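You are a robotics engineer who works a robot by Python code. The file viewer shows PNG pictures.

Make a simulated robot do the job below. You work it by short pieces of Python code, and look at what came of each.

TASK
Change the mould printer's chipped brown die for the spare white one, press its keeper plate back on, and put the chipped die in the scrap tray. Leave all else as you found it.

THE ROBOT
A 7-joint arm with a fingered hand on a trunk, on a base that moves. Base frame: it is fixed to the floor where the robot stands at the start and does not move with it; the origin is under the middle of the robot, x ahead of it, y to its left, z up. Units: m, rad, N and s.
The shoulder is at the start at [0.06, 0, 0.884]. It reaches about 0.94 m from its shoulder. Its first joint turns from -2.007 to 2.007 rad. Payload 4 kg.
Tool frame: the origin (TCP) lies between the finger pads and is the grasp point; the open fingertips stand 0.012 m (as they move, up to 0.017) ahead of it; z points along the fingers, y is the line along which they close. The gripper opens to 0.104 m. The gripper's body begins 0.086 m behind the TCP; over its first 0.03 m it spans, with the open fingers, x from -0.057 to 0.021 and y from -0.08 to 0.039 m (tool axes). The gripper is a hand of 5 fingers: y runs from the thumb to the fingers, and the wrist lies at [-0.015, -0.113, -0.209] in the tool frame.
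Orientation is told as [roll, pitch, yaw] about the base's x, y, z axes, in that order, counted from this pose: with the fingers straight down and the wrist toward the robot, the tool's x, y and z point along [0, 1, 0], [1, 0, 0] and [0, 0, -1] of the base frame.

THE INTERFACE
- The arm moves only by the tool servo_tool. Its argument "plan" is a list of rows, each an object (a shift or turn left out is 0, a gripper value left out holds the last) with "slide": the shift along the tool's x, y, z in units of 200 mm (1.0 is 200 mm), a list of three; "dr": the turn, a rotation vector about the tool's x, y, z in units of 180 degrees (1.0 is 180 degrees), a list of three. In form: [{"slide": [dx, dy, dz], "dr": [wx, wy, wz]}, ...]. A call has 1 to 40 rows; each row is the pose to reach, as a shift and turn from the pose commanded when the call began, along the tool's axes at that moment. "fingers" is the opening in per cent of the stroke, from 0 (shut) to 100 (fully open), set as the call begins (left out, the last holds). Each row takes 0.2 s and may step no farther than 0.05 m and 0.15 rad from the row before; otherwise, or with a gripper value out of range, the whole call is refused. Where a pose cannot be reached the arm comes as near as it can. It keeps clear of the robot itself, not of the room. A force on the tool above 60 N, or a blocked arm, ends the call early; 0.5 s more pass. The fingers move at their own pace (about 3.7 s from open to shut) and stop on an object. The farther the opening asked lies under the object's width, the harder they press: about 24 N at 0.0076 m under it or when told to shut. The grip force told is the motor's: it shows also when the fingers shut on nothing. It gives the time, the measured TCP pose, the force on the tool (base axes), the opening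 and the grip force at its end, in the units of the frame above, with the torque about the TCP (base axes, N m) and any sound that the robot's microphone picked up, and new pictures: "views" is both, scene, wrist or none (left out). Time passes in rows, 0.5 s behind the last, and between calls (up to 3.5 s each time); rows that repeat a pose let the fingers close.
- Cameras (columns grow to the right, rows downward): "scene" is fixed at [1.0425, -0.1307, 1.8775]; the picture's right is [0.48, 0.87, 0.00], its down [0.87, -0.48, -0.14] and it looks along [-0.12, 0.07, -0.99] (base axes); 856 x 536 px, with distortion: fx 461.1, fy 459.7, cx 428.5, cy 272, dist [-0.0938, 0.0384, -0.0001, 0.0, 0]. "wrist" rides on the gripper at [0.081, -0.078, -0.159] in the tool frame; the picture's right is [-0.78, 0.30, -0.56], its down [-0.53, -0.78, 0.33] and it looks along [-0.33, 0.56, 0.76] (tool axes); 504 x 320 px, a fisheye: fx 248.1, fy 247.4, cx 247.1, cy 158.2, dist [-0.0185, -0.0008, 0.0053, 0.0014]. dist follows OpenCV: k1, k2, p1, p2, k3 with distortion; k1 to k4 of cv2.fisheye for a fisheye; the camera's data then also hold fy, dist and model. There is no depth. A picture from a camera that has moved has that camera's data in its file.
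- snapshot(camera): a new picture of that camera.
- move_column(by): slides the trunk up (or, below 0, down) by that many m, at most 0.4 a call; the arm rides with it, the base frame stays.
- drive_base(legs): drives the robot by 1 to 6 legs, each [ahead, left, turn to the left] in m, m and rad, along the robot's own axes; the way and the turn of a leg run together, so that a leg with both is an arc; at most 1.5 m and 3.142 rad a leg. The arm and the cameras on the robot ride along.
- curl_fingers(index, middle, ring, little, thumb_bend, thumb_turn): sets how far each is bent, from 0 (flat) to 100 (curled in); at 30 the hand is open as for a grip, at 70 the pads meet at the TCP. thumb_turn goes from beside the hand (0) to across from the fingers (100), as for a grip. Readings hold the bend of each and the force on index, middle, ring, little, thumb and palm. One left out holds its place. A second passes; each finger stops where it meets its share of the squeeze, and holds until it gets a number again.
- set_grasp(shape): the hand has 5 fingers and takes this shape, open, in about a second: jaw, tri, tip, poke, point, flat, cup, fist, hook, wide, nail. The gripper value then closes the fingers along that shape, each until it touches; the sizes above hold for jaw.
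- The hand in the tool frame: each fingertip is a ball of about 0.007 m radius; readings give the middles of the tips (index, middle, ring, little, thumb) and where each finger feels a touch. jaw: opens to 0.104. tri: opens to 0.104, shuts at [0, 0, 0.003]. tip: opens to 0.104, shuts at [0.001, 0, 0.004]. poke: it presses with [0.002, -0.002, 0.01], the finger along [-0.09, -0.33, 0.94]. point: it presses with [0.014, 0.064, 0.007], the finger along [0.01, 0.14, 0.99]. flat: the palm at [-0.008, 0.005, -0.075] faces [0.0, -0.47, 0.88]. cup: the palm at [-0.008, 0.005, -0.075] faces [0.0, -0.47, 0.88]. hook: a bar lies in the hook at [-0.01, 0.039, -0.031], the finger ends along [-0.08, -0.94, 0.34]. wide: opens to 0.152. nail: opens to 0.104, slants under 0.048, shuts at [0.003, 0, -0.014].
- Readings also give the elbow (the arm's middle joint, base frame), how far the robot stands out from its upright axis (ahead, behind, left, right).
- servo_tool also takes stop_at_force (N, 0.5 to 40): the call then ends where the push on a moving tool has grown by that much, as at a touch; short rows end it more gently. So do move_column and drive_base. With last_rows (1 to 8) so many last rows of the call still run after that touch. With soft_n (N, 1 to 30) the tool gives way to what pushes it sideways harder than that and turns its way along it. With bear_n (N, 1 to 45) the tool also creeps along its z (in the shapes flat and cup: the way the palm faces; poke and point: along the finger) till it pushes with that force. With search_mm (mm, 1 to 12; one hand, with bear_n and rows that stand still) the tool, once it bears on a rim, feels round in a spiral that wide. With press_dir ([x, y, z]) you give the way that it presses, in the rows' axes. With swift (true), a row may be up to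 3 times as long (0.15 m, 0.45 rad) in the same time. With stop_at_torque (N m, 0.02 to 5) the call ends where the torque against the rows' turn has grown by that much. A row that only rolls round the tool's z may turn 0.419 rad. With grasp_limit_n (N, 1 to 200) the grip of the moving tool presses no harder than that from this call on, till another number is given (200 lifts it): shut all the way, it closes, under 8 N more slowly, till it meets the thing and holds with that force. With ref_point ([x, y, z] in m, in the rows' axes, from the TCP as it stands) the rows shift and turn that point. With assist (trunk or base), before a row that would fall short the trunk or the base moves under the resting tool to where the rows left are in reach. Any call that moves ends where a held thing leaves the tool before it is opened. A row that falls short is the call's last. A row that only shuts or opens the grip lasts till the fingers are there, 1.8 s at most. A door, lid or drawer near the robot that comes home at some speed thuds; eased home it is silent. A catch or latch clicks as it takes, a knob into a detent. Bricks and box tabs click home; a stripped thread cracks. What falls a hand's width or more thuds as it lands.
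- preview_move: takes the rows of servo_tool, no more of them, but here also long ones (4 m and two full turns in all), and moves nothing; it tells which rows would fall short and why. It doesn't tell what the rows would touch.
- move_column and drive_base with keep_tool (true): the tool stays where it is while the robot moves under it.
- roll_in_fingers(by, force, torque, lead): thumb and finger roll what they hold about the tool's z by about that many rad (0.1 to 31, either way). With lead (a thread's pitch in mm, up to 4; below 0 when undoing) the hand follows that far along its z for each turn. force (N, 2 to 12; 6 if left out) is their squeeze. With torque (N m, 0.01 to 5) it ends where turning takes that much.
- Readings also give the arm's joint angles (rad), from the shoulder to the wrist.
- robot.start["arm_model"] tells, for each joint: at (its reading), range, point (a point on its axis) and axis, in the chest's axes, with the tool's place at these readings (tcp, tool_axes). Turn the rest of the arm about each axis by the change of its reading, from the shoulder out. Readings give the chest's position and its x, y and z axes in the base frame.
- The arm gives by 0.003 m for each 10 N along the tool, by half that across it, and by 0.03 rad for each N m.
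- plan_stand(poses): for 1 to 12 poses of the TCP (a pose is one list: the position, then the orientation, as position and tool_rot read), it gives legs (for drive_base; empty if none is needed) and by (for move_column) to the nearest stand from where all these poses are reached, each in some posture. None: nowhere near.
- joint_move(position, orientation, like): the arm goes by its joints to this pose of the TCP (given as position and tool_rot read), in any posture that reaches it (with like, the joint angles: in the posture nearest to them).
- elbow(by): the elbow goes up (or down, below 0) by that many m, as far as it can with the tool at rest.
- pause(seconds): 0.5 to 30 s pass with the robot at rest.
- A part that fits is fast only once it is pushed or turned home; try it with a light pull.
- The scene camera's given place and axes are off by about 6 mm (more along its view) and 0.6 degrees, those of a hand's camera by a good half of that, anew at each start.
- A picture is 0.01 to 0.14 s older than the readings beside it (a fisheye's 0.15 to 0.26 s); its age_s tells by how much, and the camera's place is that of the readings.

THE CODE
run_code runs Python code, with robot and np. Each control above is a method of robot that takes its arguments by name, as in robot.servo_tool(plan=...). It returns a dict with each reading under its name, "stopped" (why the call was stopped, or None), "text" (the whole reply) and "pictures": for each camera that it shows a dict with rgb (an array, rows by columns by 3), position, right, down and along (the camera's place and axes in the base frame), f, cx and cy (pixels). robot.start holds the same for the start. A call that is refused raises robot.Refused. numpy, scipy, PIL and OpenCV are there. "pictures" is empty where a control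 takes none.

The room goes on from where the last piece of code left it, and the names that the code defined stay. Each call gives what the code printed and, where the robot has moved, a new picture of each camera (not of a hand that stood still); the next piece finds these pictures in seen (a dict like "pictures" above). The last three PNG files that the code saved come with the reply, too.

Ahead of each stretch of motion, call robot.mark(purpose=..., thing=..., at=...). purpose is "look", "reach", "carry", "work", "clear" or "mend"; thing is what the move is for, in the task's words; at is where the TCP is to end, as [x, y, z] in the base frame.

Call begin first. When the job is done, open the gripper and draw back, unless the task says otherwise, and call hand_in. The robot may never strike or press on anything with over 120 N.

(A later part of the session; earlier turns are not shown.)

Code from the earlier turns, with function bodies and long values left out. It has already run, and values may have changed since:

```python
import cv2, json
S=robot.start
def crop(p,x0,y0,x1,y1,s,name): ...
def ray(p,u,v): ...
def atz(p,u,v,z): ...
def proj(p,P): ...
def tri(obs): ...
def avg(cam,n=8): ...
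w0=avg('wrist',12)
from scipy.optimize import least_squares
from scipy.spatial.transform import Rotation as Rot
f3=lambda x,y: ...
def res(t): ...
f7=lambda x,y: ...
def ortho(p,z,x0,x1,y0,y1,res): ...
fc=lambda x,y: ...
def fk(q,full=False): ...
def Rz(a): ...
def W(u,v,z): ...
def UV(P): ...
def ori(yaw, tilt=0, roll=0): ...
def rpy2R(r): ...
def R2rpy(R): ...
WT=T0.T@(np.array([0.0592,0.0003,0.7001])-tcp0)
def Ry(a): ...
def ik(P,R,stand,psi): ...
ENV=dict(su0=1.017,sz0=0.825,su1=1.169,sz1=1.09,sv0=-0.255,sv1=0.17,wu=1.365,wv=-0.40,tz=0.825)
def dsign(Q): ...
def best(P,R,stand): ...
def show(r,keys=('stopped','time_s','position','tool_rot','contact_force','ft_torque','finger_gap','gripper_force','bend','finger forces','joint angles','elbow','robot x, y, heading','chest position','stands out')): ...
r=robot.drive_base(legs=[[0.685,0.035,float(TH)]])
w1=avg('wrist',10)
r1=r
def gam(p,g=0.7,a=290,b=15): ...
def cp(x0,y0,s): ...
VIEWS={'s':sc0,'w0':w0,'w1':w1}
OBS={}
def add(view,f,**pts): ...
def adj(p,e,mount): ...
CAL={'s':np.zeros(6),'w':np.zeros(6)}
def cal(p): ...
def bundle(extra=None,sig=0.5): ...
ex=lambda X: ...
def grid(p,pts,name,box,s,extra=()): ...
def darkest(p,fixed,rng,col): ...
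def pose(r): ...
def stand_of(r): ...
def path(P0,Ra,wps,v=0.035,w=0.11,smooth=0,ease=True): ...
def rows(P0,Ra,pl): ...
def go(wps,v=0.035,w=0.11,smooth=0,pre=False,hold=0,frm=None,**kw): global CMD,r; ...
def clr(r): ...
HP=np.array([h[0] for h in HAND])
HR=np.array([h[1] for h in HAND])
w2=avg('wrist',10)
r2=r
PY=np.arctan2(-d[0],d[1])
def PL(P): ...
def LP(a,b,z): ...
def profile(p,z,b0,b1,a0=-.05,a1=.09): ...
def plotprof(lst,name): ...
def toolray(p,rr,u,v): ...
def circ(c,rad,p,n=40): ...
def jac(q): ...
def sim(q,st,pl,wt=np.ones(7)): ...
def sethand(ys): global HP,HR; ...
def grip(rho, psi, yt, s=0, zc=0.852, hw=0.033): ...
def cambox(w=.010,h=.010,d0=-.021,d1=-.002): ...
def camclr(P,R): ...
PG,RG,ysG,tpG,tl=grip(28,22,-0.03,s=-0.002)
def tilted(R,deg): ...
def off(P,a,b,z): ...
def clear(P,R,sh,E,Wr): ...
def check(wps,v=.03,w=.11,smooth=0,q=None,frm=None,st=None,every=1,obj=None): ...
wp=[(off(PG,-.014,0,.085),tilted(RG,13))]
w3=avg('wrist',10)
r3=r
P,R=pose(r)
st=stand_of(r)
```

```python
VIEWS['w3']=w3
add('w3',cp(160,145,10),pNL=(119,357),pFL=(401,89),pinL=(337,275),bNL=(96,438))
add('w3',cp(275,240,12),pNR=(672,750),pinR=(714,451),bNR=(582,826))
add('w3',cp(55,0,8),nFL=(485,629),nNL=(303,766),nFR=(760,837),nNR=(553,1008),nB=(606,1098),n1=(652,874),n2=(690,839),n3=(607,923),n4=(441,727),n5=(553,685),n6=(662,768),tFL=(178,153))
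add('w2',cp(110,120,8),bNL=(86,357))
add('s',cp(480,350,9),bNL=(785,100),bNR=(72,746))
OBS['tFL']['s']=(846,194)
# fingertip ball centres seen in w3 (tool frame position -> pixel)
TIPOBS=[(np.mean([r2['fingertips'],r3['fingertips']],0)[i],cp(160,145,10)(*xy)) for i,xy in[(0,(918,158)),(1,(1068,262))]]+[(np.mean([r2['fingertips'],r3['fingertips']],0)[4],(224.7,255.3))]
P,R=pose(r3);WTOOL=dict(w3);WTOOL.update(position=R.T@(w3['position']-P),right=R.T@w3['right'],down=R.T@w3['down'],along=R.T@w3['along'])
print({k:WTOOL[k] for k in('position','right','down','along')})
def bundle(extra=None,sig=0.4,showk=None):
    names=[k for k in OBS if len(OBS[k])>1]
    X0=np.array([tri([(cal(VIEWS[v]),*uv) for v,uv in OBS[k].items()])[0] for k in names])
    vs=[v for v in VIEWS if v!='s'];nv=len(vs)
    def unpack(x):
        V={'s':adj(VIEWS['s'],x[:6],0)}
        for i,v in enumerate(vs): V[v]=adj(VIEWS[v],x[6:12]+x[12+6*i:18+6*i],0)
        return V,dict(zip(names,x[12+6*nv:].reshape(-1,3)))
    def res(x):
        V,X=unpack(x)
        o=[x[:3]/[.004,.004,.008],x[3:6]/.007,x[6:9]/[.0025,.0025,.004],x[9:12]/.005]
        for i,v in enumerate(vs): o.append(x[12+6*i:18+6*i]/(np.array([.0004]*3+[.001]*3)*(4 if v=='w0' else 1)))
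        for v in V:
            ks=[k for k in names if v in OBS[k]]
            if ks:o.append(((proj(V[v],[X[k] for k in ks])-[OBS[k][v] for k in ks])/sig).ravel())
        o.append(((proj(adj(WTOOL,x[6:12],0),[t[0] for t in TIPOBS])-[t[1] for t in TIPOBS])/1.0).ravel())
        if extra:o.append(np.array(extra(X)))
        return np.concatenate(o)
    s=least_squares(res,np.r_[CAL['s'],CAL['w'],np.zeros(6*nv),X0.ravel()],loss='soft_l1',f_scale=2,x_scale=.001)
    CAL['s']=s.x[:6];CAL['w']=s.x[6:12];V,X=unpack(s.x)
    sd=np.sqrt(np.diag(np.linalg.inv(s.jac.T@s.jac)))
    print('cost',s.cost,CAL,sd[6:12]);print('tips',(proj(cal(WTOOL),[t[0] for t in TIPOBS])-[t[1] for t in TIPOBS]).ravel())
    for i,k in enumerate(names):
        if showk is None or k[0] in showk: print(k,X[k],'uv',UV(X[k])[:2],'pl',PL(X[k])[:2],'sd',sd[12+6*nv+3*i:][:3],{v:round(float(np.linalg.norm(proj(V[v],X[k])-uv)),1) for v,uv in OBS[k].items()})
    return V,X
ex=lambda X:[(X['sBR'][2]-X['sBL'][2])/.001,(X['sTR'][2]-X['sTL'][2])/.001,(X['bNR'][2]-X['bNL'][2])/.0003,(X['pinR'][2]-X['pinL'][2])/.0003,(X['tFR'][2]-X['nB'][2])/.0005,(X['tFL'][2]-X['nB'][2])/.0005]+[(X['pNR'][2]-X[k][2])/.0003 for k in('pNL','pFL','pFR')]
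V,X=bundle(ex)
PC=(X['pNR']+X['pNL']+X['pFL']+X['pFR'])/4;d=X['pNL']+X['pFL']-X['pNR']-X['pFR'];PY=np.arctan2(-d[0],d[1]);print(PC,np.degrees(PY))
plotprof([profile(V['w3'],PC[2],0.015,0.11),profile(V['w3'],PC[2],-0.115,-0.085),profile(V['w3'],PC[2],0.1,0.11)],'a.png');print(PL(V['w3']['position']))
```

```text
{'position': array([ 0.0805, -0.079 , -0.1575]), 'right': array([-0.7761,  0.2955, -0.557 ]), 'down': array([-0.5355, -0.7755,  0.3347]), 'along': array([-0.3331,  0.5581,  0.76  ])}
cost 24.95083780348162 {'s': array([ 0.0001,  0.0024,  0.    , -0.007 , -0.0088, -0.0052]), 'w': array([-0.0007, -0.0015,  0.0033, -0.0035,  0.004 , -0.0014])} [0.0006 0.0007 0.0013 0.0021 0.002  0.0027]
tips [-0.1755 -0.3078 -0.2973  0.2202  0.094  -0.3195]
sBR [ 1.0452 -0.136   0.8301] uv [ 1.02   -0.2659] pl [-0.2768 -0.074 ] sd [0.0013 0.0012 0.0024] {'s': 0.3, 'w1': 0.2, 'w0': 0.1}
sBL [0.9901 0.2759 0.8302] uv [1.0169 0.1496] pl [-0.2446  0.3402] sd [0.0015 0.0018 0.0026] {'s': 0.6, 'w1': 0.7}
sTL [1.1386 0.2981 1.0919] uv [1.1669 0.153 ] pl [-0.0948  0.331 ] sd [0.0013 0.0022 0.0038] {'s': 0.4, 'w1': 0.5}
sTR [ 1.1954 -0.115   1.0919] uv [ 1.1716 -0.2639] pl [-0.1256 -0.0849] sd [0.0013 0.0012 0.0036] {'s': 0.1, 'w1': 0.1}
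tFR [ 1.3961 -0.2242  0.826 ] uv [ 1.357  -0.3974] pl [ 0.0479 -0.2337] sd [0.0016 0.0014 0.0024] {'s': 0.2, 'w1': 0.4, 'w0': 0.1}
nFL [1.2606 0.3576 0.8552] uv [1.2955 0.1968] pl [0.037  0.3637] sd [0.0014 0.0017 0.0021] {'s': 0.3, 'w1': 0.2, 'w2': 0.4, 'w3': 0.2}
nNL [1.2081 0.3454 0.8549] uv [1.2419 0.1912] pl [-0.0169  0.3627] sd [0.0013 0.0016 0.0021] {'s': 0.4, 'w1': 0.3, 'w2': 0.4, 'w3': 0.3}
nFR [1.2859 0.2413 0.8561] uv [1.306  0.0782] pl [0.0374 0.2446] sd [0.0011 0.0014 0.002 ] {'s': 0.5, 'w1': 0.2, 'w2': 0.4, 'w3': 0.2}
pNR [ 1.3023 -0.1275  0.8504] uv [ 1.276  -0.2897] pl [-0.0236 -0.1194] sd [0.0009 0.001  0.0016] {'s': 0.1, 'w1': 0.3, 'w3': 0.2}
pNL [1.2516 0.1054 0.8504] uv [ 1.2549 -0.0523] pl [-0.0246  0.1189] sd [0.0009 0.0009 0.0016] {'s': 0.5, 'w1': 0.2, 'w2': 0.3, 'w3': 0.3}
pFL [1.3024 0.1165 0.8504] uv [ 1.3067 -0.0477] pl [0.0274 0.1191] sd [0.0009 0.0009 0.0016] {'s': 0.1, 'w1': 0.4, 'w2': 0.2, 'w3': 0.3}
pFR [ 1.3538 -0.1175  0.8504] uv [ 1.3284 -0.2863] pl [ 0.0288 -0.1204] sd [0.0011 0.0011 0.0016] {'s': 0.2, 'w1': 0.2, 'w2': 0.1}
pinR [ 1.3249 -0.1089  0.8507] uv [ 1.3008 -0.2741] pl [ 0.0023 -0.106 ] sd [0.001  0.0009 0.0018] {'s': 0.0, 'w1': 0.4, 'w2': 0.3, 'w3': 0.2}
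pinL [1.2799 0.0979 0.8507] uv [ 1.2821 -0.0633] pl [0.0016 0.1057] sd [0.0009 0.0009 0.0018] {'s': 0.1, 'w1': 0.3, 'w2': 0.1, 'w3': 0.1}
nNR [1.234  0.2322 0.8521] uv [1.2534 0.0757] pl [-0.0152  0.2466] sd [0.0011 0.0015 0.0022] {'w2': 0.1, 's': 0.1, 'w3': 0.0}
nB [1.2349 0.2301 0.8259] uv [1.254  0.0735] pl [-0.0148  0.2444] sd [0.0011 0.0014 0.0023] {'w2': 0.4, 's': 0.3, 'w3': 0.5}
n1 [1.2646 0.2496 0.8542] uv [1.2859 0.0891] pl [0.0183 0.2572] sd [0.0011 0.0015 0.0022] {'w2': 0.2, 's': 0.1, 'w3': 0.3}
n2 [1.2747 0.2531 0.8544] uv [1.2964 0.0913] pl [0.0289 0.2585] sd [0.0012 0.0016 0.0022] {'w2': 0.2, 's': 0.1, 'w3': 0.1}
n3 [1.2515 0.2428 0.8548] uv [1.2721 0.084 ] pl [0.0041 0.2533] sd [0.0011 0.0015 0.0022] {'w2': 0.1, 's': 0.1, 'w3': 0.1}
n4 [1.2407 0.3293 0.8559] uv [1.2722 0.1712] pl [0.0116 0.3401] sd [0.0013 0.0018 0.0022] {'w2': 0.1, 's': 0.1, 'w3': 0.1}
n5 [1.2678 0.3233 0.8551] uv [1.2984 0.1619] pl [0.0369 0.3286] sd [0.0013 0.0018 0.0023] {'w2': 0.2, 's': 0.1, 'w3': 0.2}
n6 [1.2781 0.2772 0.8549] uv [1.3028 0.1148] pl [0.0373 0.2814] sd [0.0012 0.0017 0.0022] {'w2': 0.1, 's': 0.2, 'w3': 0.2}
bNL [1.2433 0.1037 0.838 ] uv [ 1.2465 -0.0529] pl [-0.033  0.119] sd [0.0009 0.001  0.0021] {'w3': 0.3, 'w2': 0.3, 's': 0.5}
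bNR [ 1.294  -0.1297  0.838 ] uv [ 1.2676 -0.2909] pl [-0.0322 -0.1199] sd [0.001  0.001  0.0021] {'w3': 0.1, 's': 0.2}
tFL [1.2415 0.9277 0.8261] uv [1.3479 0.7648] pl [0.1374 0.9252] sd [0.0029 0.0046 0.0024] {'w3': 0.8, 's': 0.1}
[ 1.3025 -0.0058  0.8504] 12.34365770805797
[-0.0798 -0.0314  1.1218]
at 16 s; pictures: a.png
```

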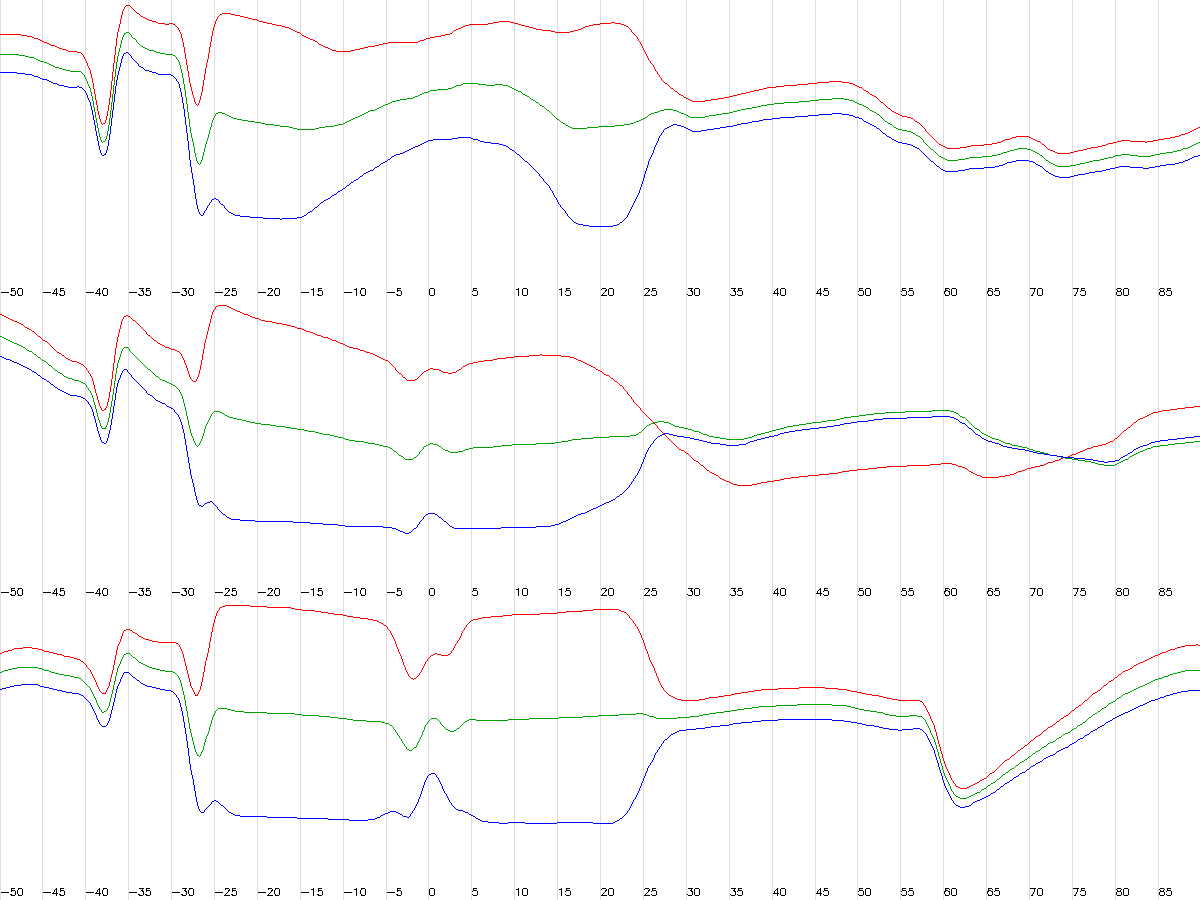

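```python
P,R=pose(S);p=S['pictures']['wrist'];WTOOL=dict(p);WTOOL.update(position=R.T@(p['position']-P),right=R.T@p['right'],down=R.T@p['down'],along=R.T@p['along'])
print({k:WTOOL[k] for k in('position','right','down','along')})
def onorm(A): U_,_,V_=np.linalg.svd(A);return U_@V_
def camR(p): return onorm(np.array([p['right'],p['down'],p['along']],float).T)
def tcp_of(p):
    R=camR(p)@camR(WTOOL).T;return np.array(p['position'])-R@WTOOL['position'],R
for p,rr in[(w0,S),(w1,r1),(w2,r2),(w3,r3)]: print(tcp_of(p)[0]-pose(rr)[0],R2rpy(tcp_of(p)[1])-rr['tool_rot'])
print(tcp_of(w3)[0]-CMD[0],Rot.from_matrix(tcp_of(w3)[1]@CMD[1].T).as_rotvec())
V,X=bundle(ex,showk='spbt')
PC=(X['pNR']+X['pNL']+X['pFL']+X['pFR'])/4;d=X['pNL']+X['pFL']-X['pNR']-X['pFR'];PY=np.arctan2(-d[0],d[1]);print(PC,np.degrees(PY))
```

```text
{'position': array([ 0.0804, -0.077 , -0.1595]), 'right': array([-0.7772,  0.2948, -0.5559]), 'down': array([-0.5339, -0.7766,  0.3345]), 'along': array([-0.3332,  0.5567,  0.7609])}
[-0.  0.  0.] [-0.  0.  0.]
[-0.0009  0.0002  0.0014] [ 0.0002  0.0016 -0.0017]
[-0.0021 -0.0009 -0.0021] [-0.0026  0.002  -0.0012]
[-0.0021 -0.0001 -0.0014] [-0.001  -0.0018  0.0008]
[-0.0033  0.     -0.002 ] [-0.0033  0.0011  0.0038]
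cost 25.26600489380018 {'s': array([-0.0003,  0.0015,  0.0014, -0.0064, -0.0095, -0.0048]), 'w': array([-0.0023,  0.0001,  0.0032, -0.0041,  0.0043, -0.0015])} [0.0006 0.0007 0.0013 0.0021 0.002  0.0027]
tips [-0.3162 -0.1581 -0.443   0.3115  0.1041 -0.2934]
sBR [ 1.0433 -0.1362  0.829 ] uv [ 1.018  -0.2659] pl [-0.2811 -0.072 ] sd [0.0013 0.0012 0.0024] {'s': 0.3, 'w1': 0.2, 'w0': 0.1}
sBL [0.9883 0.2755 0.8292] uv [1.015  0.1495] pl [-0.2468  0.342 ] sd [0.0015 0.0018 0.0026] {'s': 0.6, 'w1': 0.7}
sTL [1.1368 0.2978 1.0907] uv [1.1652 0.1529] pl [-0.097  0.332] sd [0.0013 0.0022 0.0038] {'s': 0.4, 'w1': 0.5}
sTR [ 1.1936 -0.1152  1.0907] uv [ 1.1697 -0.2639] pl [-0.1298 -0.0836] sd [0.0013 0.0012 0.0036] {'s': 0.1, 'w1': 0.2}
tFR [ 1.3939 -0.2245  0.825 ] uv [ 1.3548 -0.3975] pl [ 0.0426 -0.2332] sd [0.0016 0.0014 0.0023] {'s': 0.2, 'w1': 0.4, 'w0': 0.1}
pNR [ 1.3002 -0.1278  0.8497] uv [ 1.2739 -0.2897] pl [-0.0284 -0.1187] sd [0.001  0.001  0.0016] {'s': 0.1, 'w1': 0.3, 'w3': 0.2}
pNL [1.2495 0.1049 0.8497] uv [ 1.2528 -0.0525] pl [-0.0281  0.1195] sd [0.0009 0.0009 0.0016] {'s': 0.5, 'w1': 0.2, 'w2': 0.3, 'w3': 0.3}
pFL [1.3003 0.116  0.8497] uv [ 1.3045 -0.0479] pl [0.0238 0.1195] sd [0.0009 0.0009 0.0016] {'s': 0.1, 'w1': 0.3, 'w2': 0.2, 'w3': 0.3}
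pFR [ 1.3516 -0.1178  0.8497] uv [ 1.3262 -0.2863] pl [ 0.024  -0.1199] sd [0.0011 0.0011 0.0016] {'s': 0.2, 'w1': 0.2, 'w2': 0.1}
pinR [ 1.3227 -0.1092  0.85  ] uv [ 1.2986 -0.2741] pl [-0.0023 -0.1053] sd [0.001  0.0009 0.0018] {'s': 0.0, 'w1': 0.4, 'w2': 0.3, 'w3': 0.2}
pinL [1.2778 0.0975 0.85  ] uv [ 1.28   -0.0634] pl [-0.002   0.1062] sd [0.0009 0.0009 0.0018] {'s': 0.1, 'w1': 0.3, 'w2': 0.1, 'w3': 0.1}
bNL [1.2412 0.1033 0.8373] uv [ 1.2444 -0.0531] pl [-0.0366  0.1197] sd [0.0009 0.001  0.0021] {'w3': 0.3, 'w2': 0.3, 's': 0.5}
bNR [ 1.2919 -0.13    0.8373] uv [ 1.2654 -0.2909] pl [-0.0369 -0.1191] sd [0.001  0.001  0.0021] {'w3': 0.1, 's': 0.2}
tFL [1.2396 0.9265 0.8251] uv [1.3459 0.7639] pl [0.1378 0.9242] sd [0.0029 0.0046 0.0024] {'w3': 0.7, 's': 0.1}
[ 1.3004 -0.0062  0.8497] 12.336020933496092
at 16 s; pictures: none, as the robot has not moved
```

```python
WTOOL['position']=np.array([0.081,-0.078,-0.159])
A_=onorm(np.mean([pose(rr)[1].T@camR(p) for p,rr in[(w0,S),(w1,r1),(w2,r2),(w3,r3)]],0));WTOOL['right'],WTOOL['down'],WTOOL['along']=A_.T
def fuse(p,rr):
    P,R=pose(rr);q=dict(p);q['position']=(np.array(p['position'])+P+R@WTOOL['position'])/2
    q['right'],q['down'],q['along']=onorm(camR(p)+R@camR(WTOOL)).T;return q
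for k,p,rr in[('w0',w0,S),('w1',w1,r1),('w2',w2,r2),('w3',w3,r3)]: VIEWS[k]=fuse(p,rr)
V,X=bundle(ex,showk='pb')
PC=(X['pNR']+X['pNL']+X['pFL']+X['pFR'])/4;d=X['pNL']+X['pFL']-X['pNR']-X['pFR'];PY=np.arctan2(-d[0],d[1]);print(PC,np.degrees(PY))
ENV.update(su1=1.1725,sz1=1.092,sz0=0.83,tz=0.826)
PG,RG,ysG,tpG,tl=grip(27.5,22,-0.028,s=-0.002,zc=PC[2]-0.005);print(ysG,tpG)
sethand([.05,.0435,.036,.029,-.0335])
wp=[(off(PG,-.007,0,.052),tilted(RG,9)),(off(PG,0,0,.016),RG)]
_=check(wp,v=.01,w=.04,smooth=1)
```

```text
cost 24.378158321834945 {'s': array([-0.0005,  0.0024,  0.0027, -0.0072, -0.0078, -0.0057]), 'w': array([-0.0014, -0.0004,  0.0042, -0.003 ,  0.0038, -0.0013])} [0.0006 0.0007 0.0013 0.0021 0.002  0.0027]
tips [-0.1445 -0.2456 -0.237   0.2619  0.1858 -0.0827]
pNR [ 1.3017 -0.1269  0.8506] uv [ 1.2755 -0.2891] pl [-0.0245 -0.1183] sd [0.0009 0.001  0.0016] {'s': 0.1, 'w1': 0.3, 'w3': 0.1}
pNL [1.2511 0.1052 0.8506] uv [ 1.2545 -0.0524] pl [-0.0243  0.1193] sd [0.0009 0.0009 0.0016] {'s': 0.5, 'w1': 0.2, 'w2': 0.3, 'w3': 0.3}
pFL [1.3018 0.1163 0.8506] uv [ 1.3061 -0.0478] pl [0.0276 0.1194] sd [0.0009 0.0009 0.0016] {'s': 0.1, 'w1': 0.3, 'w2': 0.2, 'w3': 0.3}
pFR [ 1.3532 -0.117   0.8506] uv [ 1.3278 -0.2857] pl [ 0.0279 -0.1196] sd [0.0011 0.0011 0.0016] {'s': 0.2, 'w1': 0.2, 'w2': 0.1}
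pinR [ 1.3243 -0.1084  0.8509] uv [ 1.3002 -0.2735] pl [ 0.0015 -0.105 ] sd [0.001  0.0009 0.0018] {'s': 0.0, 'w1': 0.4, 'w2': 0.3, 'w3': 0.2}
pinL [1.2794 0.0978 0.8509] uv [ 1.2816 -0.0633] pl [0.0017 0.1061] sd [0.0009 0.0009 0.0018] {'s': 0.0, 'w1': 0.3, 'w2': 0.1, 'w3': 0.1}
bNL [1.2429 0.1036 0.8383] uv [ 1.246 -0.053] pl [-0.0328  0.1195] sd [0.0009 0.001  0.0021] {'w3': 0.3, 'w2': 0.3, 's': 0.4}
bNR [ 1.2935 -0.1292  0.8383] uv [ 1.2671 -0.2903] pl [-0.033  -0.1187] sd [0.001  0.001  0.0021] {'w3': 0.1, 's': 0.2}
[ 1.302  -0.0056  0.8506] 12.353389065192868
[ 0.0467  0.0392  0.032   0.025  -0.028 ] [[ 0.033   0.0306  0.8597]
 [ 0.033   0.0145  0.8505]
 [ 0.033  -0.0029  0.8456]
 [ 0.033  -0.0233  0.8489]
 [-0.033  -0.002   0.8456]]
0 [ 1.269 -0.163  0.939] E [ 0.902 -0.317  1.235] clr [0.032 0.015 0.036 0.037] [ 1.12  1.71  1.24  1.08 -0.66  1.   -0.69]  
1 [ 1.271 -0.163  0.93 ] E [ 0.902 -0.316  1.228] clr [0.027 0.013 0.037 0.029] [ 1.12  1.73  1.24  1.07 -0.67  0.99 -0.72]  
2 [ 1.273 -0.163  0.92 ] E [ 0.902 -0.314  1.22 ] clr [0.023 0.012 0.039 0.023] [ 1.11  1.76  1.24  1.05 -0.67  0.98 -0.75]  
3 [ 1.275 -0.163  0.91 ] E [ 0.902 -0.313  1.211] clr [0.021 0.01  0.04  0.016] [ 1.11  1.78  1.25  1.04 -0.68  0.97 -0.78]  
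4 [ 1.277 -0.163  0.901] E [ 0.9   -0.311  1.202] clr [0.02  0.009 0.042 0.008] [ 1.12  1.81  1.25  1.03 -0.68  0.95 -0.82]  
5 [ 1.279 -0.163  0.892] E [ 0.896 -0.31   1.192] clr [0.02  0.008 0.041 0.009] [ 1.13  1.84  1.27  1.02 -0.68  0.93 -0.87]  
6 [ 1.28  -0.163  0.883] E [ 0.892 -0.309  1.181] clr [0.02  0.007 0.041 0.011] [ 1.13  1.87  1.28  1.01 -0.68  0.92 -0.92]  
7 [ 1.282 -0.163  0.874] E [ 0.888 -0.307  1.17 ] clr [0.02  0.006 0.04  0.014] [ 1.14  1.9   1.29  1.   -0.68  0.9  -0.97]  
8 [ 1.283 -0.163  0.869] E [ 0.886 -0.305  1.165] clr [0.019 0.006 0.04  0.015] [ 1.15  1.92  1.3   1.   -0.68  0.9  -1.  ]
at 16 s; pictures: none, as the robot has not moved
```

```python
robot.mark(purpose='reach',thing='keeper plate',at=PG.tolist())
r=robot.curl_fingers(index=37,middle=42,ring=48,little=55,thumb_bend=50);show(r);print(r['fingertips'])
wp=[(off(PG,-.008,0,.05),tilted(RG,10.5)),(off(PG,0,0,.014),RG)]
go(wp,v=.008,w=.04,smooth=1,stop_at_force=5,frm=CMD,views='wrist')
print(r['fingertips'])
def look(n=8):
    p=avg('wrist',n);print('cam-vs-tcp',tcp_of(p)[0]-pose(r)[0]);return fuse(p,r)
print(tcp_of(r['pictures']['wrist'])[0]-pose(r)[0])
w4=look();r4=r
def rect(a,b,z,n=60):
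    t=np.linspace(-1,1,n);return np.array([LP(x*a,y*b,z) for x,y in [(s,k) for s in(-1,1) for k in t]+[(k,s) for s in(-1,1) for k in t[::4]]])
grid(cal(w4),np.vstack([rect(.026,.119,PC[2]),rect(.0345,.119,PC[2]-.012)]),'a.png',(100,60,420,320),4)
P,R=pose(r);print(PL(P+np.array(r['fingertips'])@R.T))
```

```text
stopped: None | time_s: 17.4 | position: [1.2787, -0.0024, 0.9445] | tool_rot: [0.573, 0.043, 0.591] | contact_force: [-0.5, -0.3, -0.6] | ft_torque: [0.01, 0.03, 0.0] | finger_gap: 0.0693 | gripper_force: 0.0 | bend: [37.0, 42.0, 48.0, 42.0, 48.0, 99.0] | finger forces: [0.0, 0.1, 0.0, 0.0, 0.0, 0.1] | joint angles: [1.121, 1.696, 1.237, 1.089, -0.66, 1.011, -0.677] | elbow: [0.9371, -0.2016, 1.2403] | robot x, y, heading: [0.6841, 0.0821, 0.135] | chest position: [0.6851, 0.0797, 1.2845] | stands out: [0.661, 0.276, 0.276, 0.385]
  * mean force [-0.08, 0.17, 0.25]
[[0.0058, 0.0498, 0.004], [-0.0116, 0.0435, 0.0043], [-0.0274, 0.0359, -0.0008], [-0.0466, 0.0453, -0.0134], [0.001, -0.0342, 0.0029]]
stopped: None | time_s: 21.1 | position: [1.2922, -0.0022, 0.8662] | tool_rot: [0.48, -0.166, 0.6] | contact_force: [-1.1, -0.8, 0.3] | ft_torque: [0.02, -0.04, 0.01] | finger_gap: 0.0693 | gripper_force: 0.1 | bend: [37.0, 42.0, 48.0, 42.0, 48.0, 99.0] | finger forces: [0.0, 0.0, 0.0, 0.0, 0.1, 0.1] | joint angles: [1.147, 1.923, 1.306, 0.998, -0.684, 0.895, -0.998] | elbow: [0.9158, -0.1899, 1.166] | robot x, y, heading: [0.6841, 0.0821, 0.135] | chest position: [0.685, 0.0797, 1.2843] | stands out: [0.669, 0.276, 0.276, 0.388]
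  * joints allow a turn about the tool's z of [2.967, 0.0]
uv [ 1.2817 -0.1641  0.8662] err [-0.0012 -0.0017 -0.0008] [ 0.0002 -0.0003  0.0004] elbow uv [ 0.8848 -0.3032  1.166 ] clear [0.0203 0.0075 0.0385 0.0152]
[[0.0058, 0.0498, 0.004], [-0.0116, 0.0435, 0.0043], [-0.0274, 0.0359, -0.0008], [-0.0466, 0.0453, -0.0134], [0.001, -0.0342, 0.0029]]
[0.0001 0.0015 0.0002]
cam-vs-tcp [0.0001 0.0015 0.0002]
[[ 0.0342  0.0304  0.8736]
 [ 0.0355  0.0144  0.8643]
 [ 0.0351 -0.0034  0.8604]
 [ 0.0519 -0.0213  0.8642]
 [-0.0406 -0.005   0.8585]]
at 21 s; pictures: scene, wrist, a.png
```

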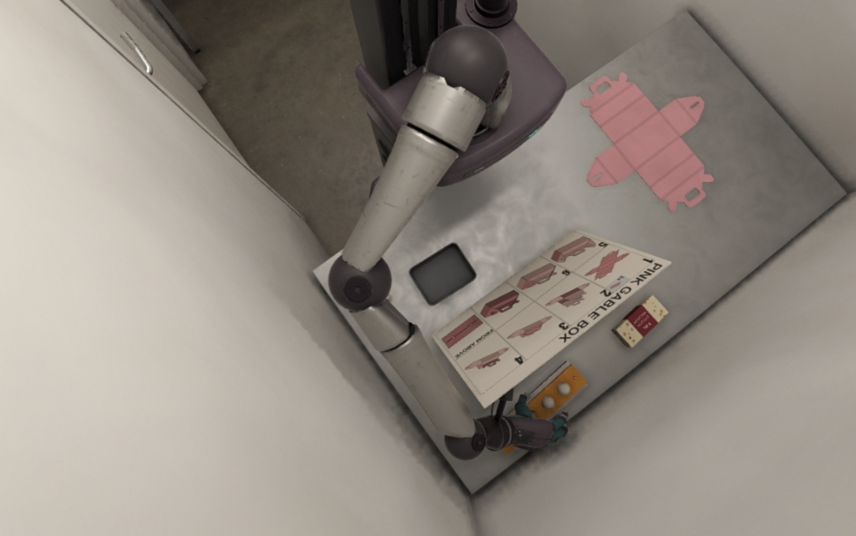

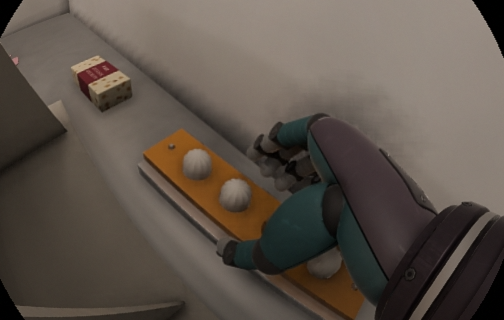

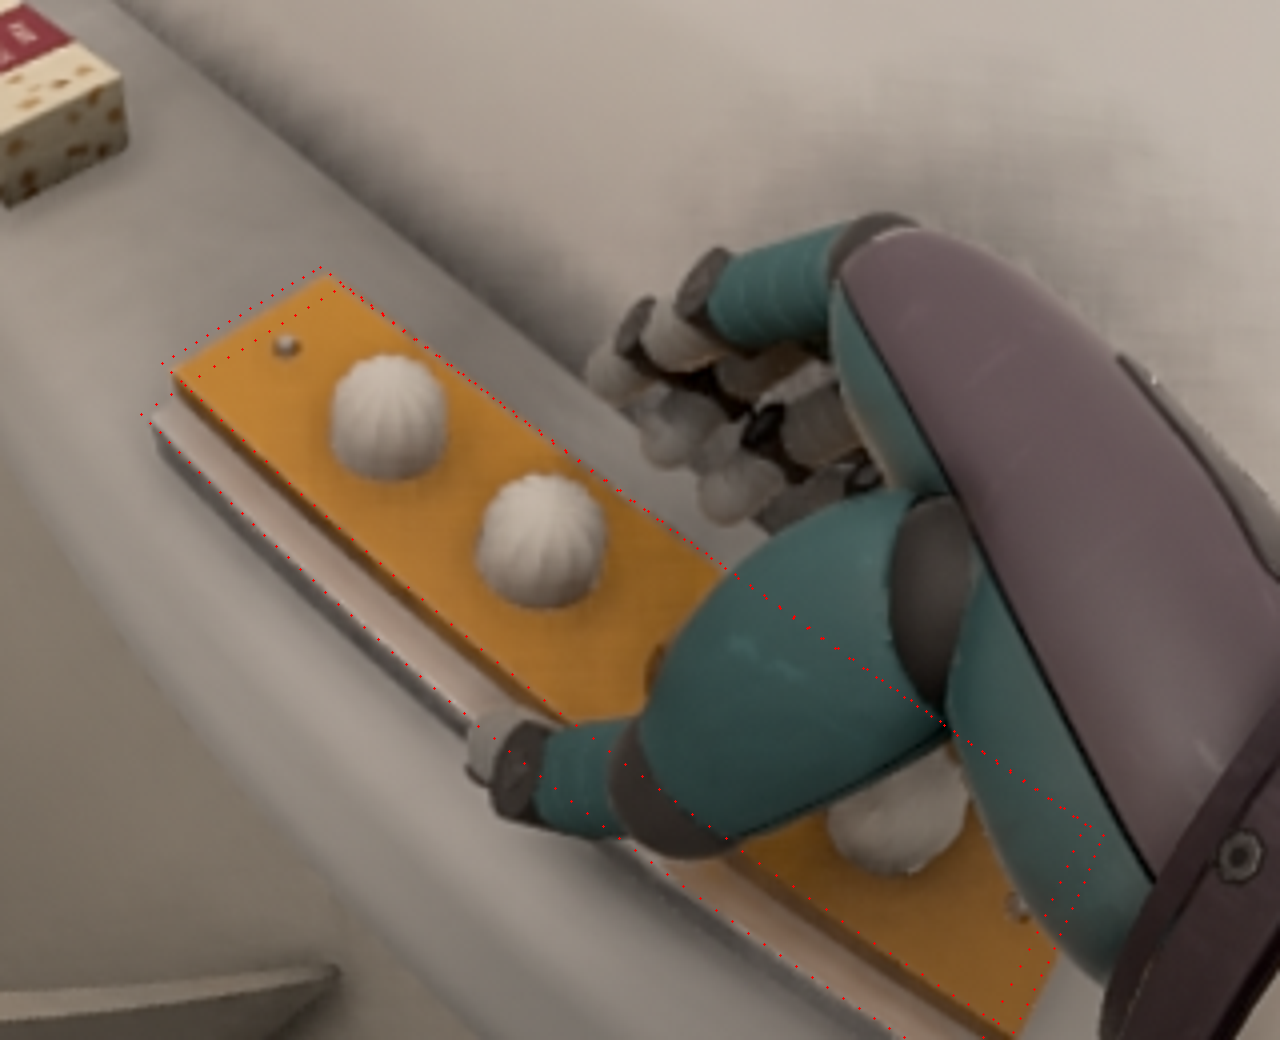

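```python
r=robot.curl_fingers(little=55);show(r);print(r['text'])
P,R=pose(r);print(PL(P+np.array(r['fingertips'])@R.T))
crop(gam(w4),130,115,270,250,8,'a.png')
crop(gam(w4),275,235,375,320,10,'b.png')
crop(gam(w4),50,0,150,120,8,'c.png')
```

```text
stopped: None | time_s: 22.0 | position: [1.2922, -0.0024, 0.866] | tool_rot: [0.48, -0.168, 0.6] | contact_force: [-1.2, -0.3, 0.1] | ft_torque: [0.02, 0.03, -0.05] | finger_gap: 0.0693 | gripper_force: 0.1 | bend: [37.0, 42.0, 48.0, 43.0, 48.0, 99.0] | finger forces: [0.0, 0.0, 0.0, 0.0, 0.0, 0.0] | joint angles: [1.147, 1.923, 1.306, 0.998, -0.686, 0.895, -1.0] | elbow: [0.9138, -0.1929, 1.1641] | robot x, y, heading: [0.6841, 0.0821, 0.135] | chest position: [0.685, 0.0797, 1.2843] | stands out: [0.669, 0.276, 0.276, 0.388]
  * mean force [0.03, -0.34, -0.3]
time_s: 22.0
position: [1.2922, -0.0024, 0.866]
tool_rot: [0.48, -0.168, 0.6]
contact_force: [-1.2, -0.3, 0.1]
mean force: [0.03, -0.34, -0.3]
ft_torque: [0.02, 0.03, -0.05]
finger_gap: 0.0693
gripper_force: 0.1
shape: fingers
bend: [37.0, 42.0, 48.0, 43.0, 48.0, 99.0]
finger forces: [0.0, 0.0, 0.0, 0.0, 0.0, 0.0]
fingertips: [[0.0058, 0.0498, 0.004], [-0.0116, 0.0435, 0.0043], [-0.0274, 0.0359, -0.0008], [-0.0461, 0.0419, -0.012], [0.001, -0.0342, 0.0029]]
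joint angles: [1.147, 1.923, 1.306, 0.998, -0.686, 0.895, -1.0]
elbow: [0.9138, -0.1929, 1.1641]
trunk travel left (down, up): [-0.864, 0.126]
robot x, y, heading: [0.6841, 0.0821, 0.135]
stands out: [0.669, 0.276, 0.276, 0.388]
chest position: [0.685, 0.0797, 1.2843]
chest axes: [[0.9915, 0.1305, -0.0015], [-0.1305, 0.9915, 0.0009], [0.0016, -0.0007, 1.0]]
[[ 0.0342  0.0302  0.8735]
 [ 0.0354  0.0142  0.8642]
 [ 0.0351 -0.0036  0.8602]
 [ 0.0485 -0.0217  0.8625]
 [-0.0406 -0.0052  0.8582]]
at 22 s; pictures: scene, wrist, a.png, b.png, c.png
```

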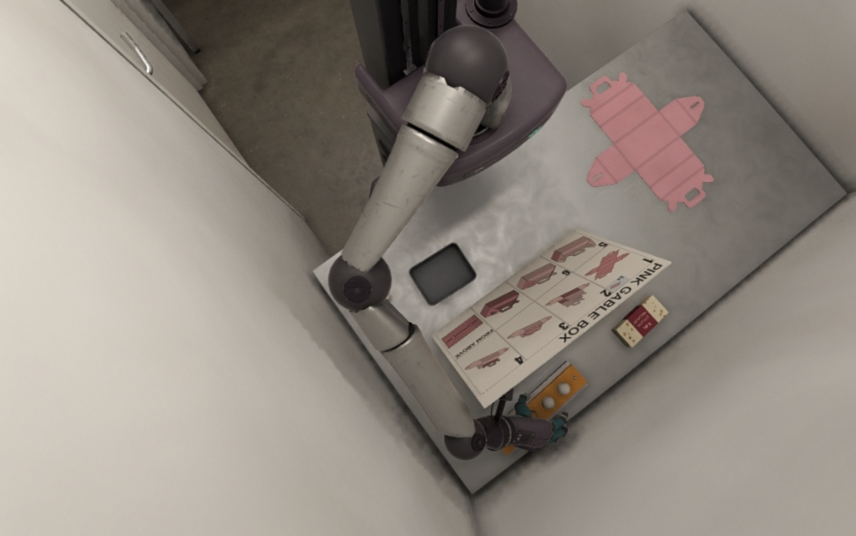

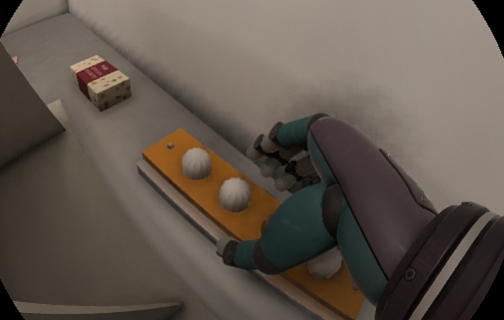

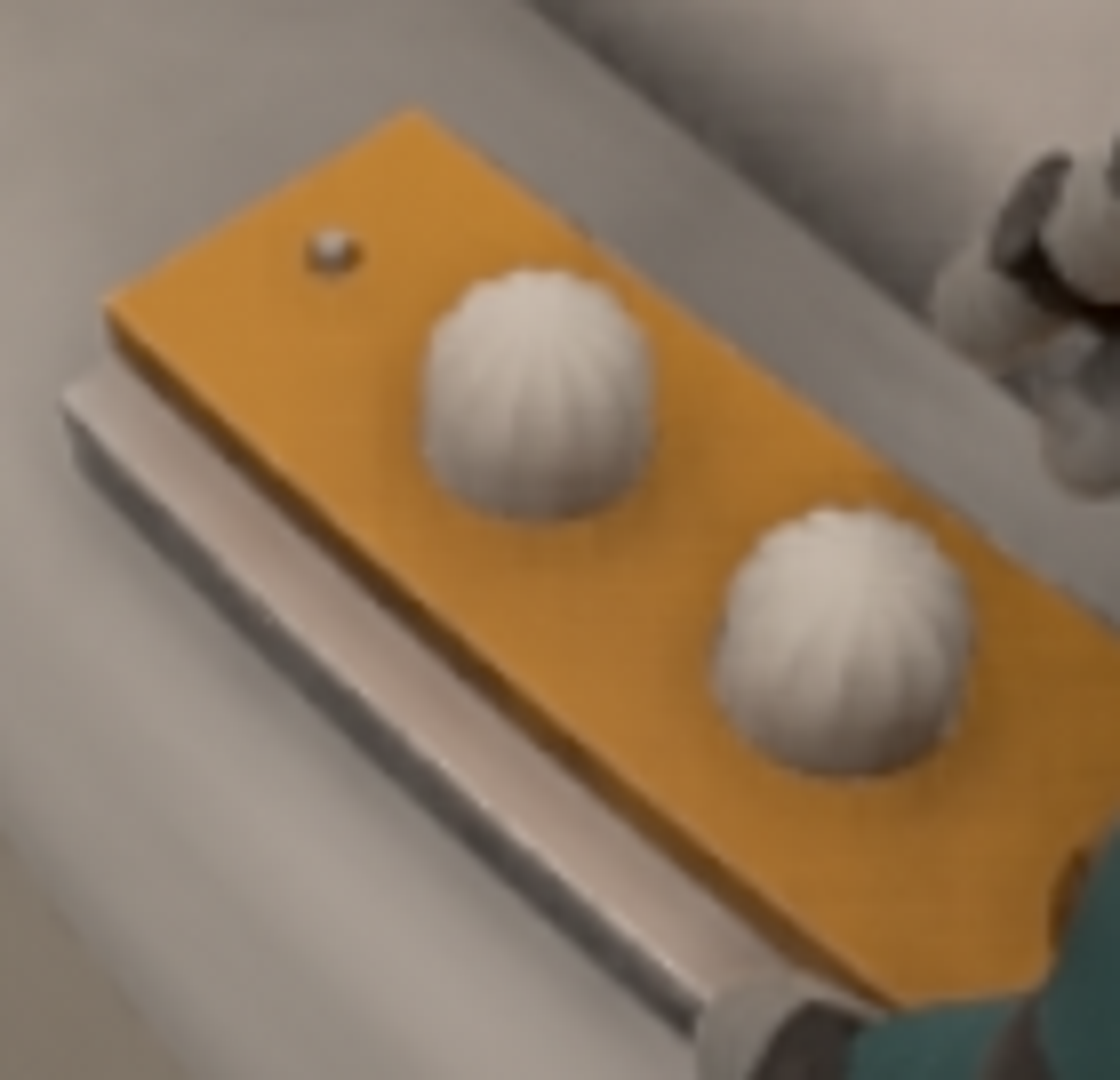

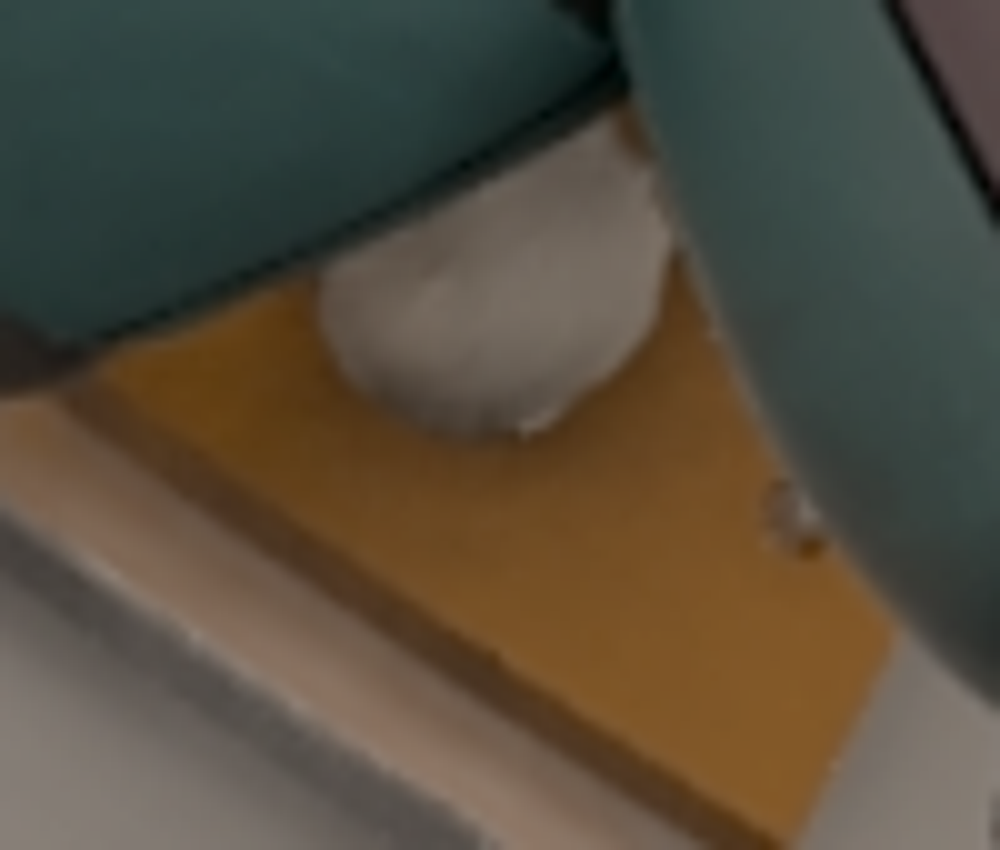

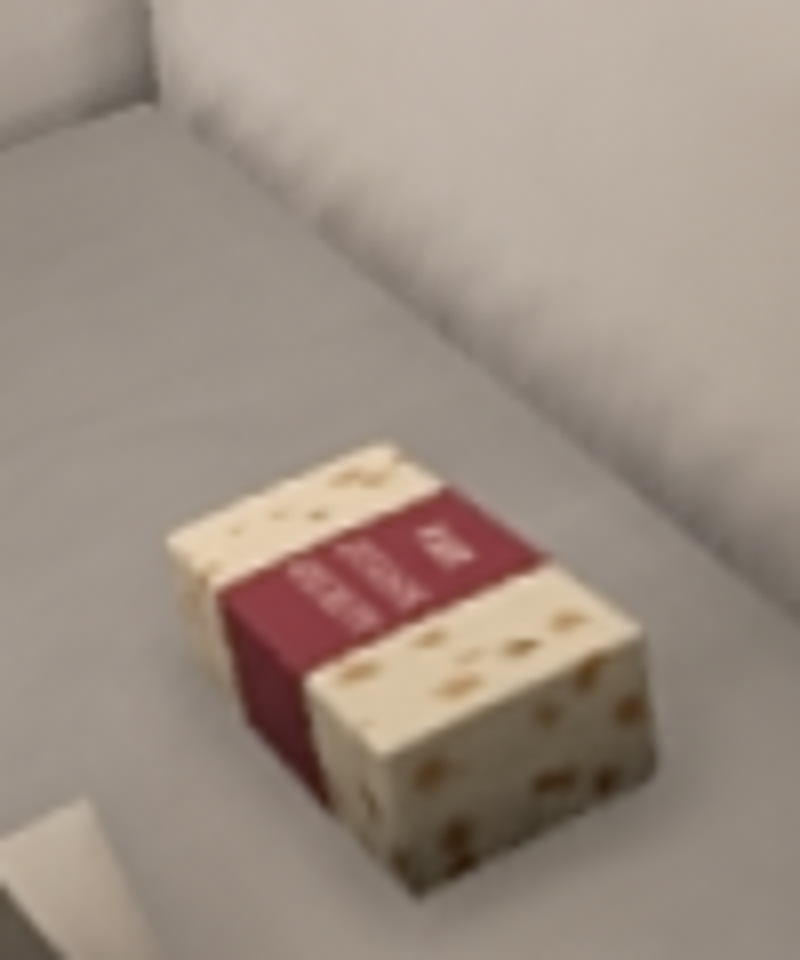

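```python
w4b=look(10);r4b=r
def track(a,b,uv,h=7):
    ga=a['f64'].astype(np.float32);gb=b['f64'].astype(np.float32)
    A=cv2.cvtColor(gam(a),cv2.COLOR_RGB2GRAY);B=cv2.cvtColor(gam(b),cv2.COLOR_RGB2GRAY)
    q,s,e=cv2.calcOpticalFlowPyrLK(A,B,np.float32([[uv]]),None,winSize=(2*h+1,2*h+1),maxLevel=1);return tuple(q.ravel().astype(float))
add('w4',cp(130,115,8),pNL=(102,302),pFL=(417,104),pinL=(331,248),bNL=(59,399))
add('w4',cp(50,0,8),nFL=(386,440),nNL=(165,541),nFR=(644,628),nNR=(380,757),nB=(420,899),n1=(520,647),n2=(568,620),n3=(458,685),n4=(317,515),n5=(450,486),n6=(553,560),tFL=(153,101))
for k in OBS:
    if 'w4' in OBS[k]:
        q=track(w4,w4b,OBS[k]['w4']);print(k,np.array(q)-OBS[k]['w4']);OBS[k]['w4']=q
VIEWS['w4']=w4b
import inspect
SIGV={'w0':4,'w1':2,'w2':3,'w3':3}
def bundle(extra=None,sig=0.4,showk=None):
    names=[k for k in OBS if len(OBS[k])>1]
    X0=np.array([tri([(cal(VIEWS[v]),*uv) for v,uv in OBS[k].items()])[0] for k in names])
    vs=[v for v in VIEWS if v!='s'];nv=len(vs)
    def unpack(x):
        V={'s':adj(VIEWS['s'],x[:6],0)}
        for i,v in enumerate(vs): V[v]=adj(VIEWS[v],x[6:12]+x[12+6*i:18+6*i],0)
        return V,dict(zip(names,x[12+6*nv:].reshape(-1,3)))
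    def res(x):
        V,X=unpack(x)
        o=[x[:3]/[.004,.004,.008],x[3:6]/.007,x[6:9]/[.0025,.0025,.004],x[9:12]/.005]
        for i,v in enumerate(vs): o.append(x[12+6*i:18+6*i]/(np.array([.0005]*3+[.001]*3)*SIGV.get(v,1)))
        for v in V:
            ks=[k for k in names if v in OBS[k]]
            if ks:o.append(((proj(V[v],[X[k] for k in ks])-[OBS[k][v] for k in ks])/sig).ravel())
        o.append(((proj(adj(WTOOL,x[6:12],0),[t[0] for t in TIPOBS])-[t[1] for t in TIPOBS])/1.0).ravel())
        if extra:o.append(np.array(extra(X)))
        return np.concatenate(o)
    s=least_squares(res,np.r_[CAL['s'],CAL['w'],np.zeros(6*nv),X0.ravel()],loss='soft_l1',f_scale=2,x_scale=.001)
    CAL['s']=s.x[:6];CAL['w']=s.x[6:12];V,X=unpack(s.x)
    sd=np.sqrt(np.diag(np.linalg.inv(s.jac.T@s.jac)))
    print('cost',s.cost,CAL,sd[6:12]);print('tips',(proj(cal(WTOOL),[t[0] for t in TIPOBS])-[t[1] for t in TIPOBS]).ravel());print(s.x[12:12+6*nv].reshape(-1,6))
    for i,k in enumerate(names):
        if showk is None or k[0] in showk: print(k,X[k],'uv',UV(X[k])[:2],'pl',PL(X[k])[:2],'sd',sd[12+6*nv+3*i:][:3],{v:round(float(np.linalg.norm(proj(V[v],X[k])-uv)),1) for v,uv in OBS[k].items()})
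    return V,X
V,X=bundle(ex,showk='pbst')
PC=(X['pNR']+X['pNL']+X['pFL']+X['pFR'])/4;d=X['pNL']+X['pFL']-X['pNR']-X['pFR'];PY=np.arctan2(-d[0],d[1]);print(PC,np.degrees(PY))
grid(V['w4'],np.vstack([rect(.026,.119,PC[2]),rect(.0345,.119,PC[2]-.012)]),'a.png',(100,60,420,320),4)
plotprof([profile(V['w4'],PC[2],0.03,0.11),profile(V['w4'],PC[2],-0.1,-0.075)],'b.png');print(PL(V['w4']['position']))
```

```text
cam-vs-tcp [0.0002 0.0015 0.0001]
nFL [-0.6966 -0.3857]
nNL [-1.0139 -0.6046]
nFR [-0.8614 -0.4827]
pNL [-1.3914 -1.1988]
pFL [-1.0112 -0.5285]
pinL [-1.0448 -0.7673]
nNR [-1.0217 -0.7318]
nB [-1.0308 -0.4215]
n1 [-0.8536 -0.5679]
n2 [-0.8322 -0.4943]
n3 [-0.8634 -0.5939]
n4 [-0.7076 -0.4969]
n5 [-0.7842 -0.4813]
n6 [-0.735  -0.4032]
bNL [-1.5004 -1.0466]
tFL [-0.4928  0.2167]
cost 24.78322056364793 {'s': array([-0.0007,  0.0018,  0.0019, -0.0077, -0.0071, -0.0025]), 'w': array([-0.0012, -0.0006,  0.0045, -0.0038,  0.0033,  0.0015])} [0.0006 0.0007 0.0016 0.0023 0.0023 0.0029]
tips [-0.2124 -0.2548 -0.2486  0.2203  0.3108  0.1407]
[[-0.0001  0.      0.0001 -0.0006 -0.001  -0.0006]
 [ 0.0002  0.0001 -0.0003 -0.0002 -0.     -0.0001]
 [ 0.0001  0.0006  0.0016  0.0003  0.0001 -0.0008]
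 [-0.0002 -0.0011  0.0009 -0.0031  0.0061  0.001 ]
 [-0.0001 -0.     -0.0001  0.0002 -0.0003  0.0001]]
sBR [ 1.0454 -0.1358  0.8263] uv [ 1.0201 -0.2657] pl [-0.2785 -0.0723] sd [0.0014 0.0013 0.0025] {'s': 0.2, 'w1': 0.2, 'w0': 0.1}
sBL [0.9912 0.2772 0.8264] uv [1.0181 0.1507] pl [-0.2431  0.3427] sd [0.0016 0.0019 0.0027] {'s': 0.7, 'w1': 0.8}
sTL [1.1396 0.2984 1.0898] uv [1.168  0.1532] pl [-0.0936  0.3317] sd [0.0014 0.0024 0.0039] {'s': 0.3, 'w1': 0.4}
sTR [ 1.1954 -0.1152  1.0898] uv [ 1.1715 -0.2641] pl [-0.1276 -0.0842] sd [0.0014 0.0012 0.0037] {'s': 0.1, 'w1': 0.2}
tFR [ 1.3974 -0.2252  0.8207] uv [ 1.3581 -0.3986] pl [ 0.0462 -0.2349] sd [0.0017 0.0015 0.002 ] {'s': 0.3, 'w1': 0.5, 'w0': 0.1}
pNR [ 1.3023 -0.1277  0.849 ] uv [ 1.276  -0.2899] pl [-0.0258 -0.1193] sd [0.0012 0.0011 0.0016] {'s': 0.1, 'w1': 0.3, 'w3': 0.1}
pNL [1.2523 0.1052 0.849 ] uv [ 1.2556 -0.0526] pl [-0.0248  0.1188] sd [0.001  0.0011 0.0016] {'s': 0.5, 'w1': 0.2, 'w2': 0.1, 'w3': 0.2, 'w4': 0.2}
pFL [1.3033 0.116  0.849 ] uv [ 1.3076 -0.0482] pl [0.0273 0.1185] sd [0.0011 0.0012 0.0016] {'s': 0.2, 'w1': 0.2, 'w2': 0.2, 'w3': 0.3, 'w4': 0.1}
pFR [ 1.354  -0.1177  0.849 ] uv [ 1.3285 -0.2865] pl [ 0.0268 -0.1207] sd [0.0013 0.0012 0.0017] {'s': 0.2, 'w1': 0.1, 'w2': 0.1}
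pinR [ 1.3249 -0.1091  0.8496] uv [ 1.3008 -0.2743] pl [ 0.0003 -0.106 ] sd [0.0012 0.0011 0.0018] {'s': 0.1, 'w1': 0.5, 'w2': 0.1, 'w3': 0.1}
pinL [1.2807 0.0976 0.8496] uv [ 1.2829 -0.0637] pl [0.0013 0.1053] sd [0.001  0.0012 0.0017] {'s': 0.0, 'w1': 0.4, 'w2': 0.2, 'w3': 0.1, 'w4': 0.1}
bNL [1.2438 0.1033 0.8376] uv [ 1.2469 -0.0534] pl [-0.0335  0.1189] sd [0.001  0.0012 0.0018] {'w3': 0.5, 'w2': 0.1, 's': 0.4, 'w4': 0.4}
bNR [ 1.2937 -0.1298  0.8376] uv [ 1.2673 -0.2909] pl [-0.0346 -0.1196] sd [0.0012 0.0011 0.0019] {'w3': 0.1, 's': 0.1}
tFL [1.2455 0.9322 0.8207] uv [1.3525 0.7687] pl [0.1455 0.9282] sd [0.0029 0.0047 0.002 ] {'w3': 0.6, 's': 0.1, 'w4': 0.3}
[ 1.303  -0.0061  0.849 ] 12.169936990649239
[-0.1054 -0.0325  1.026 ]
at 22 s; pictures: a.png, b.png
```

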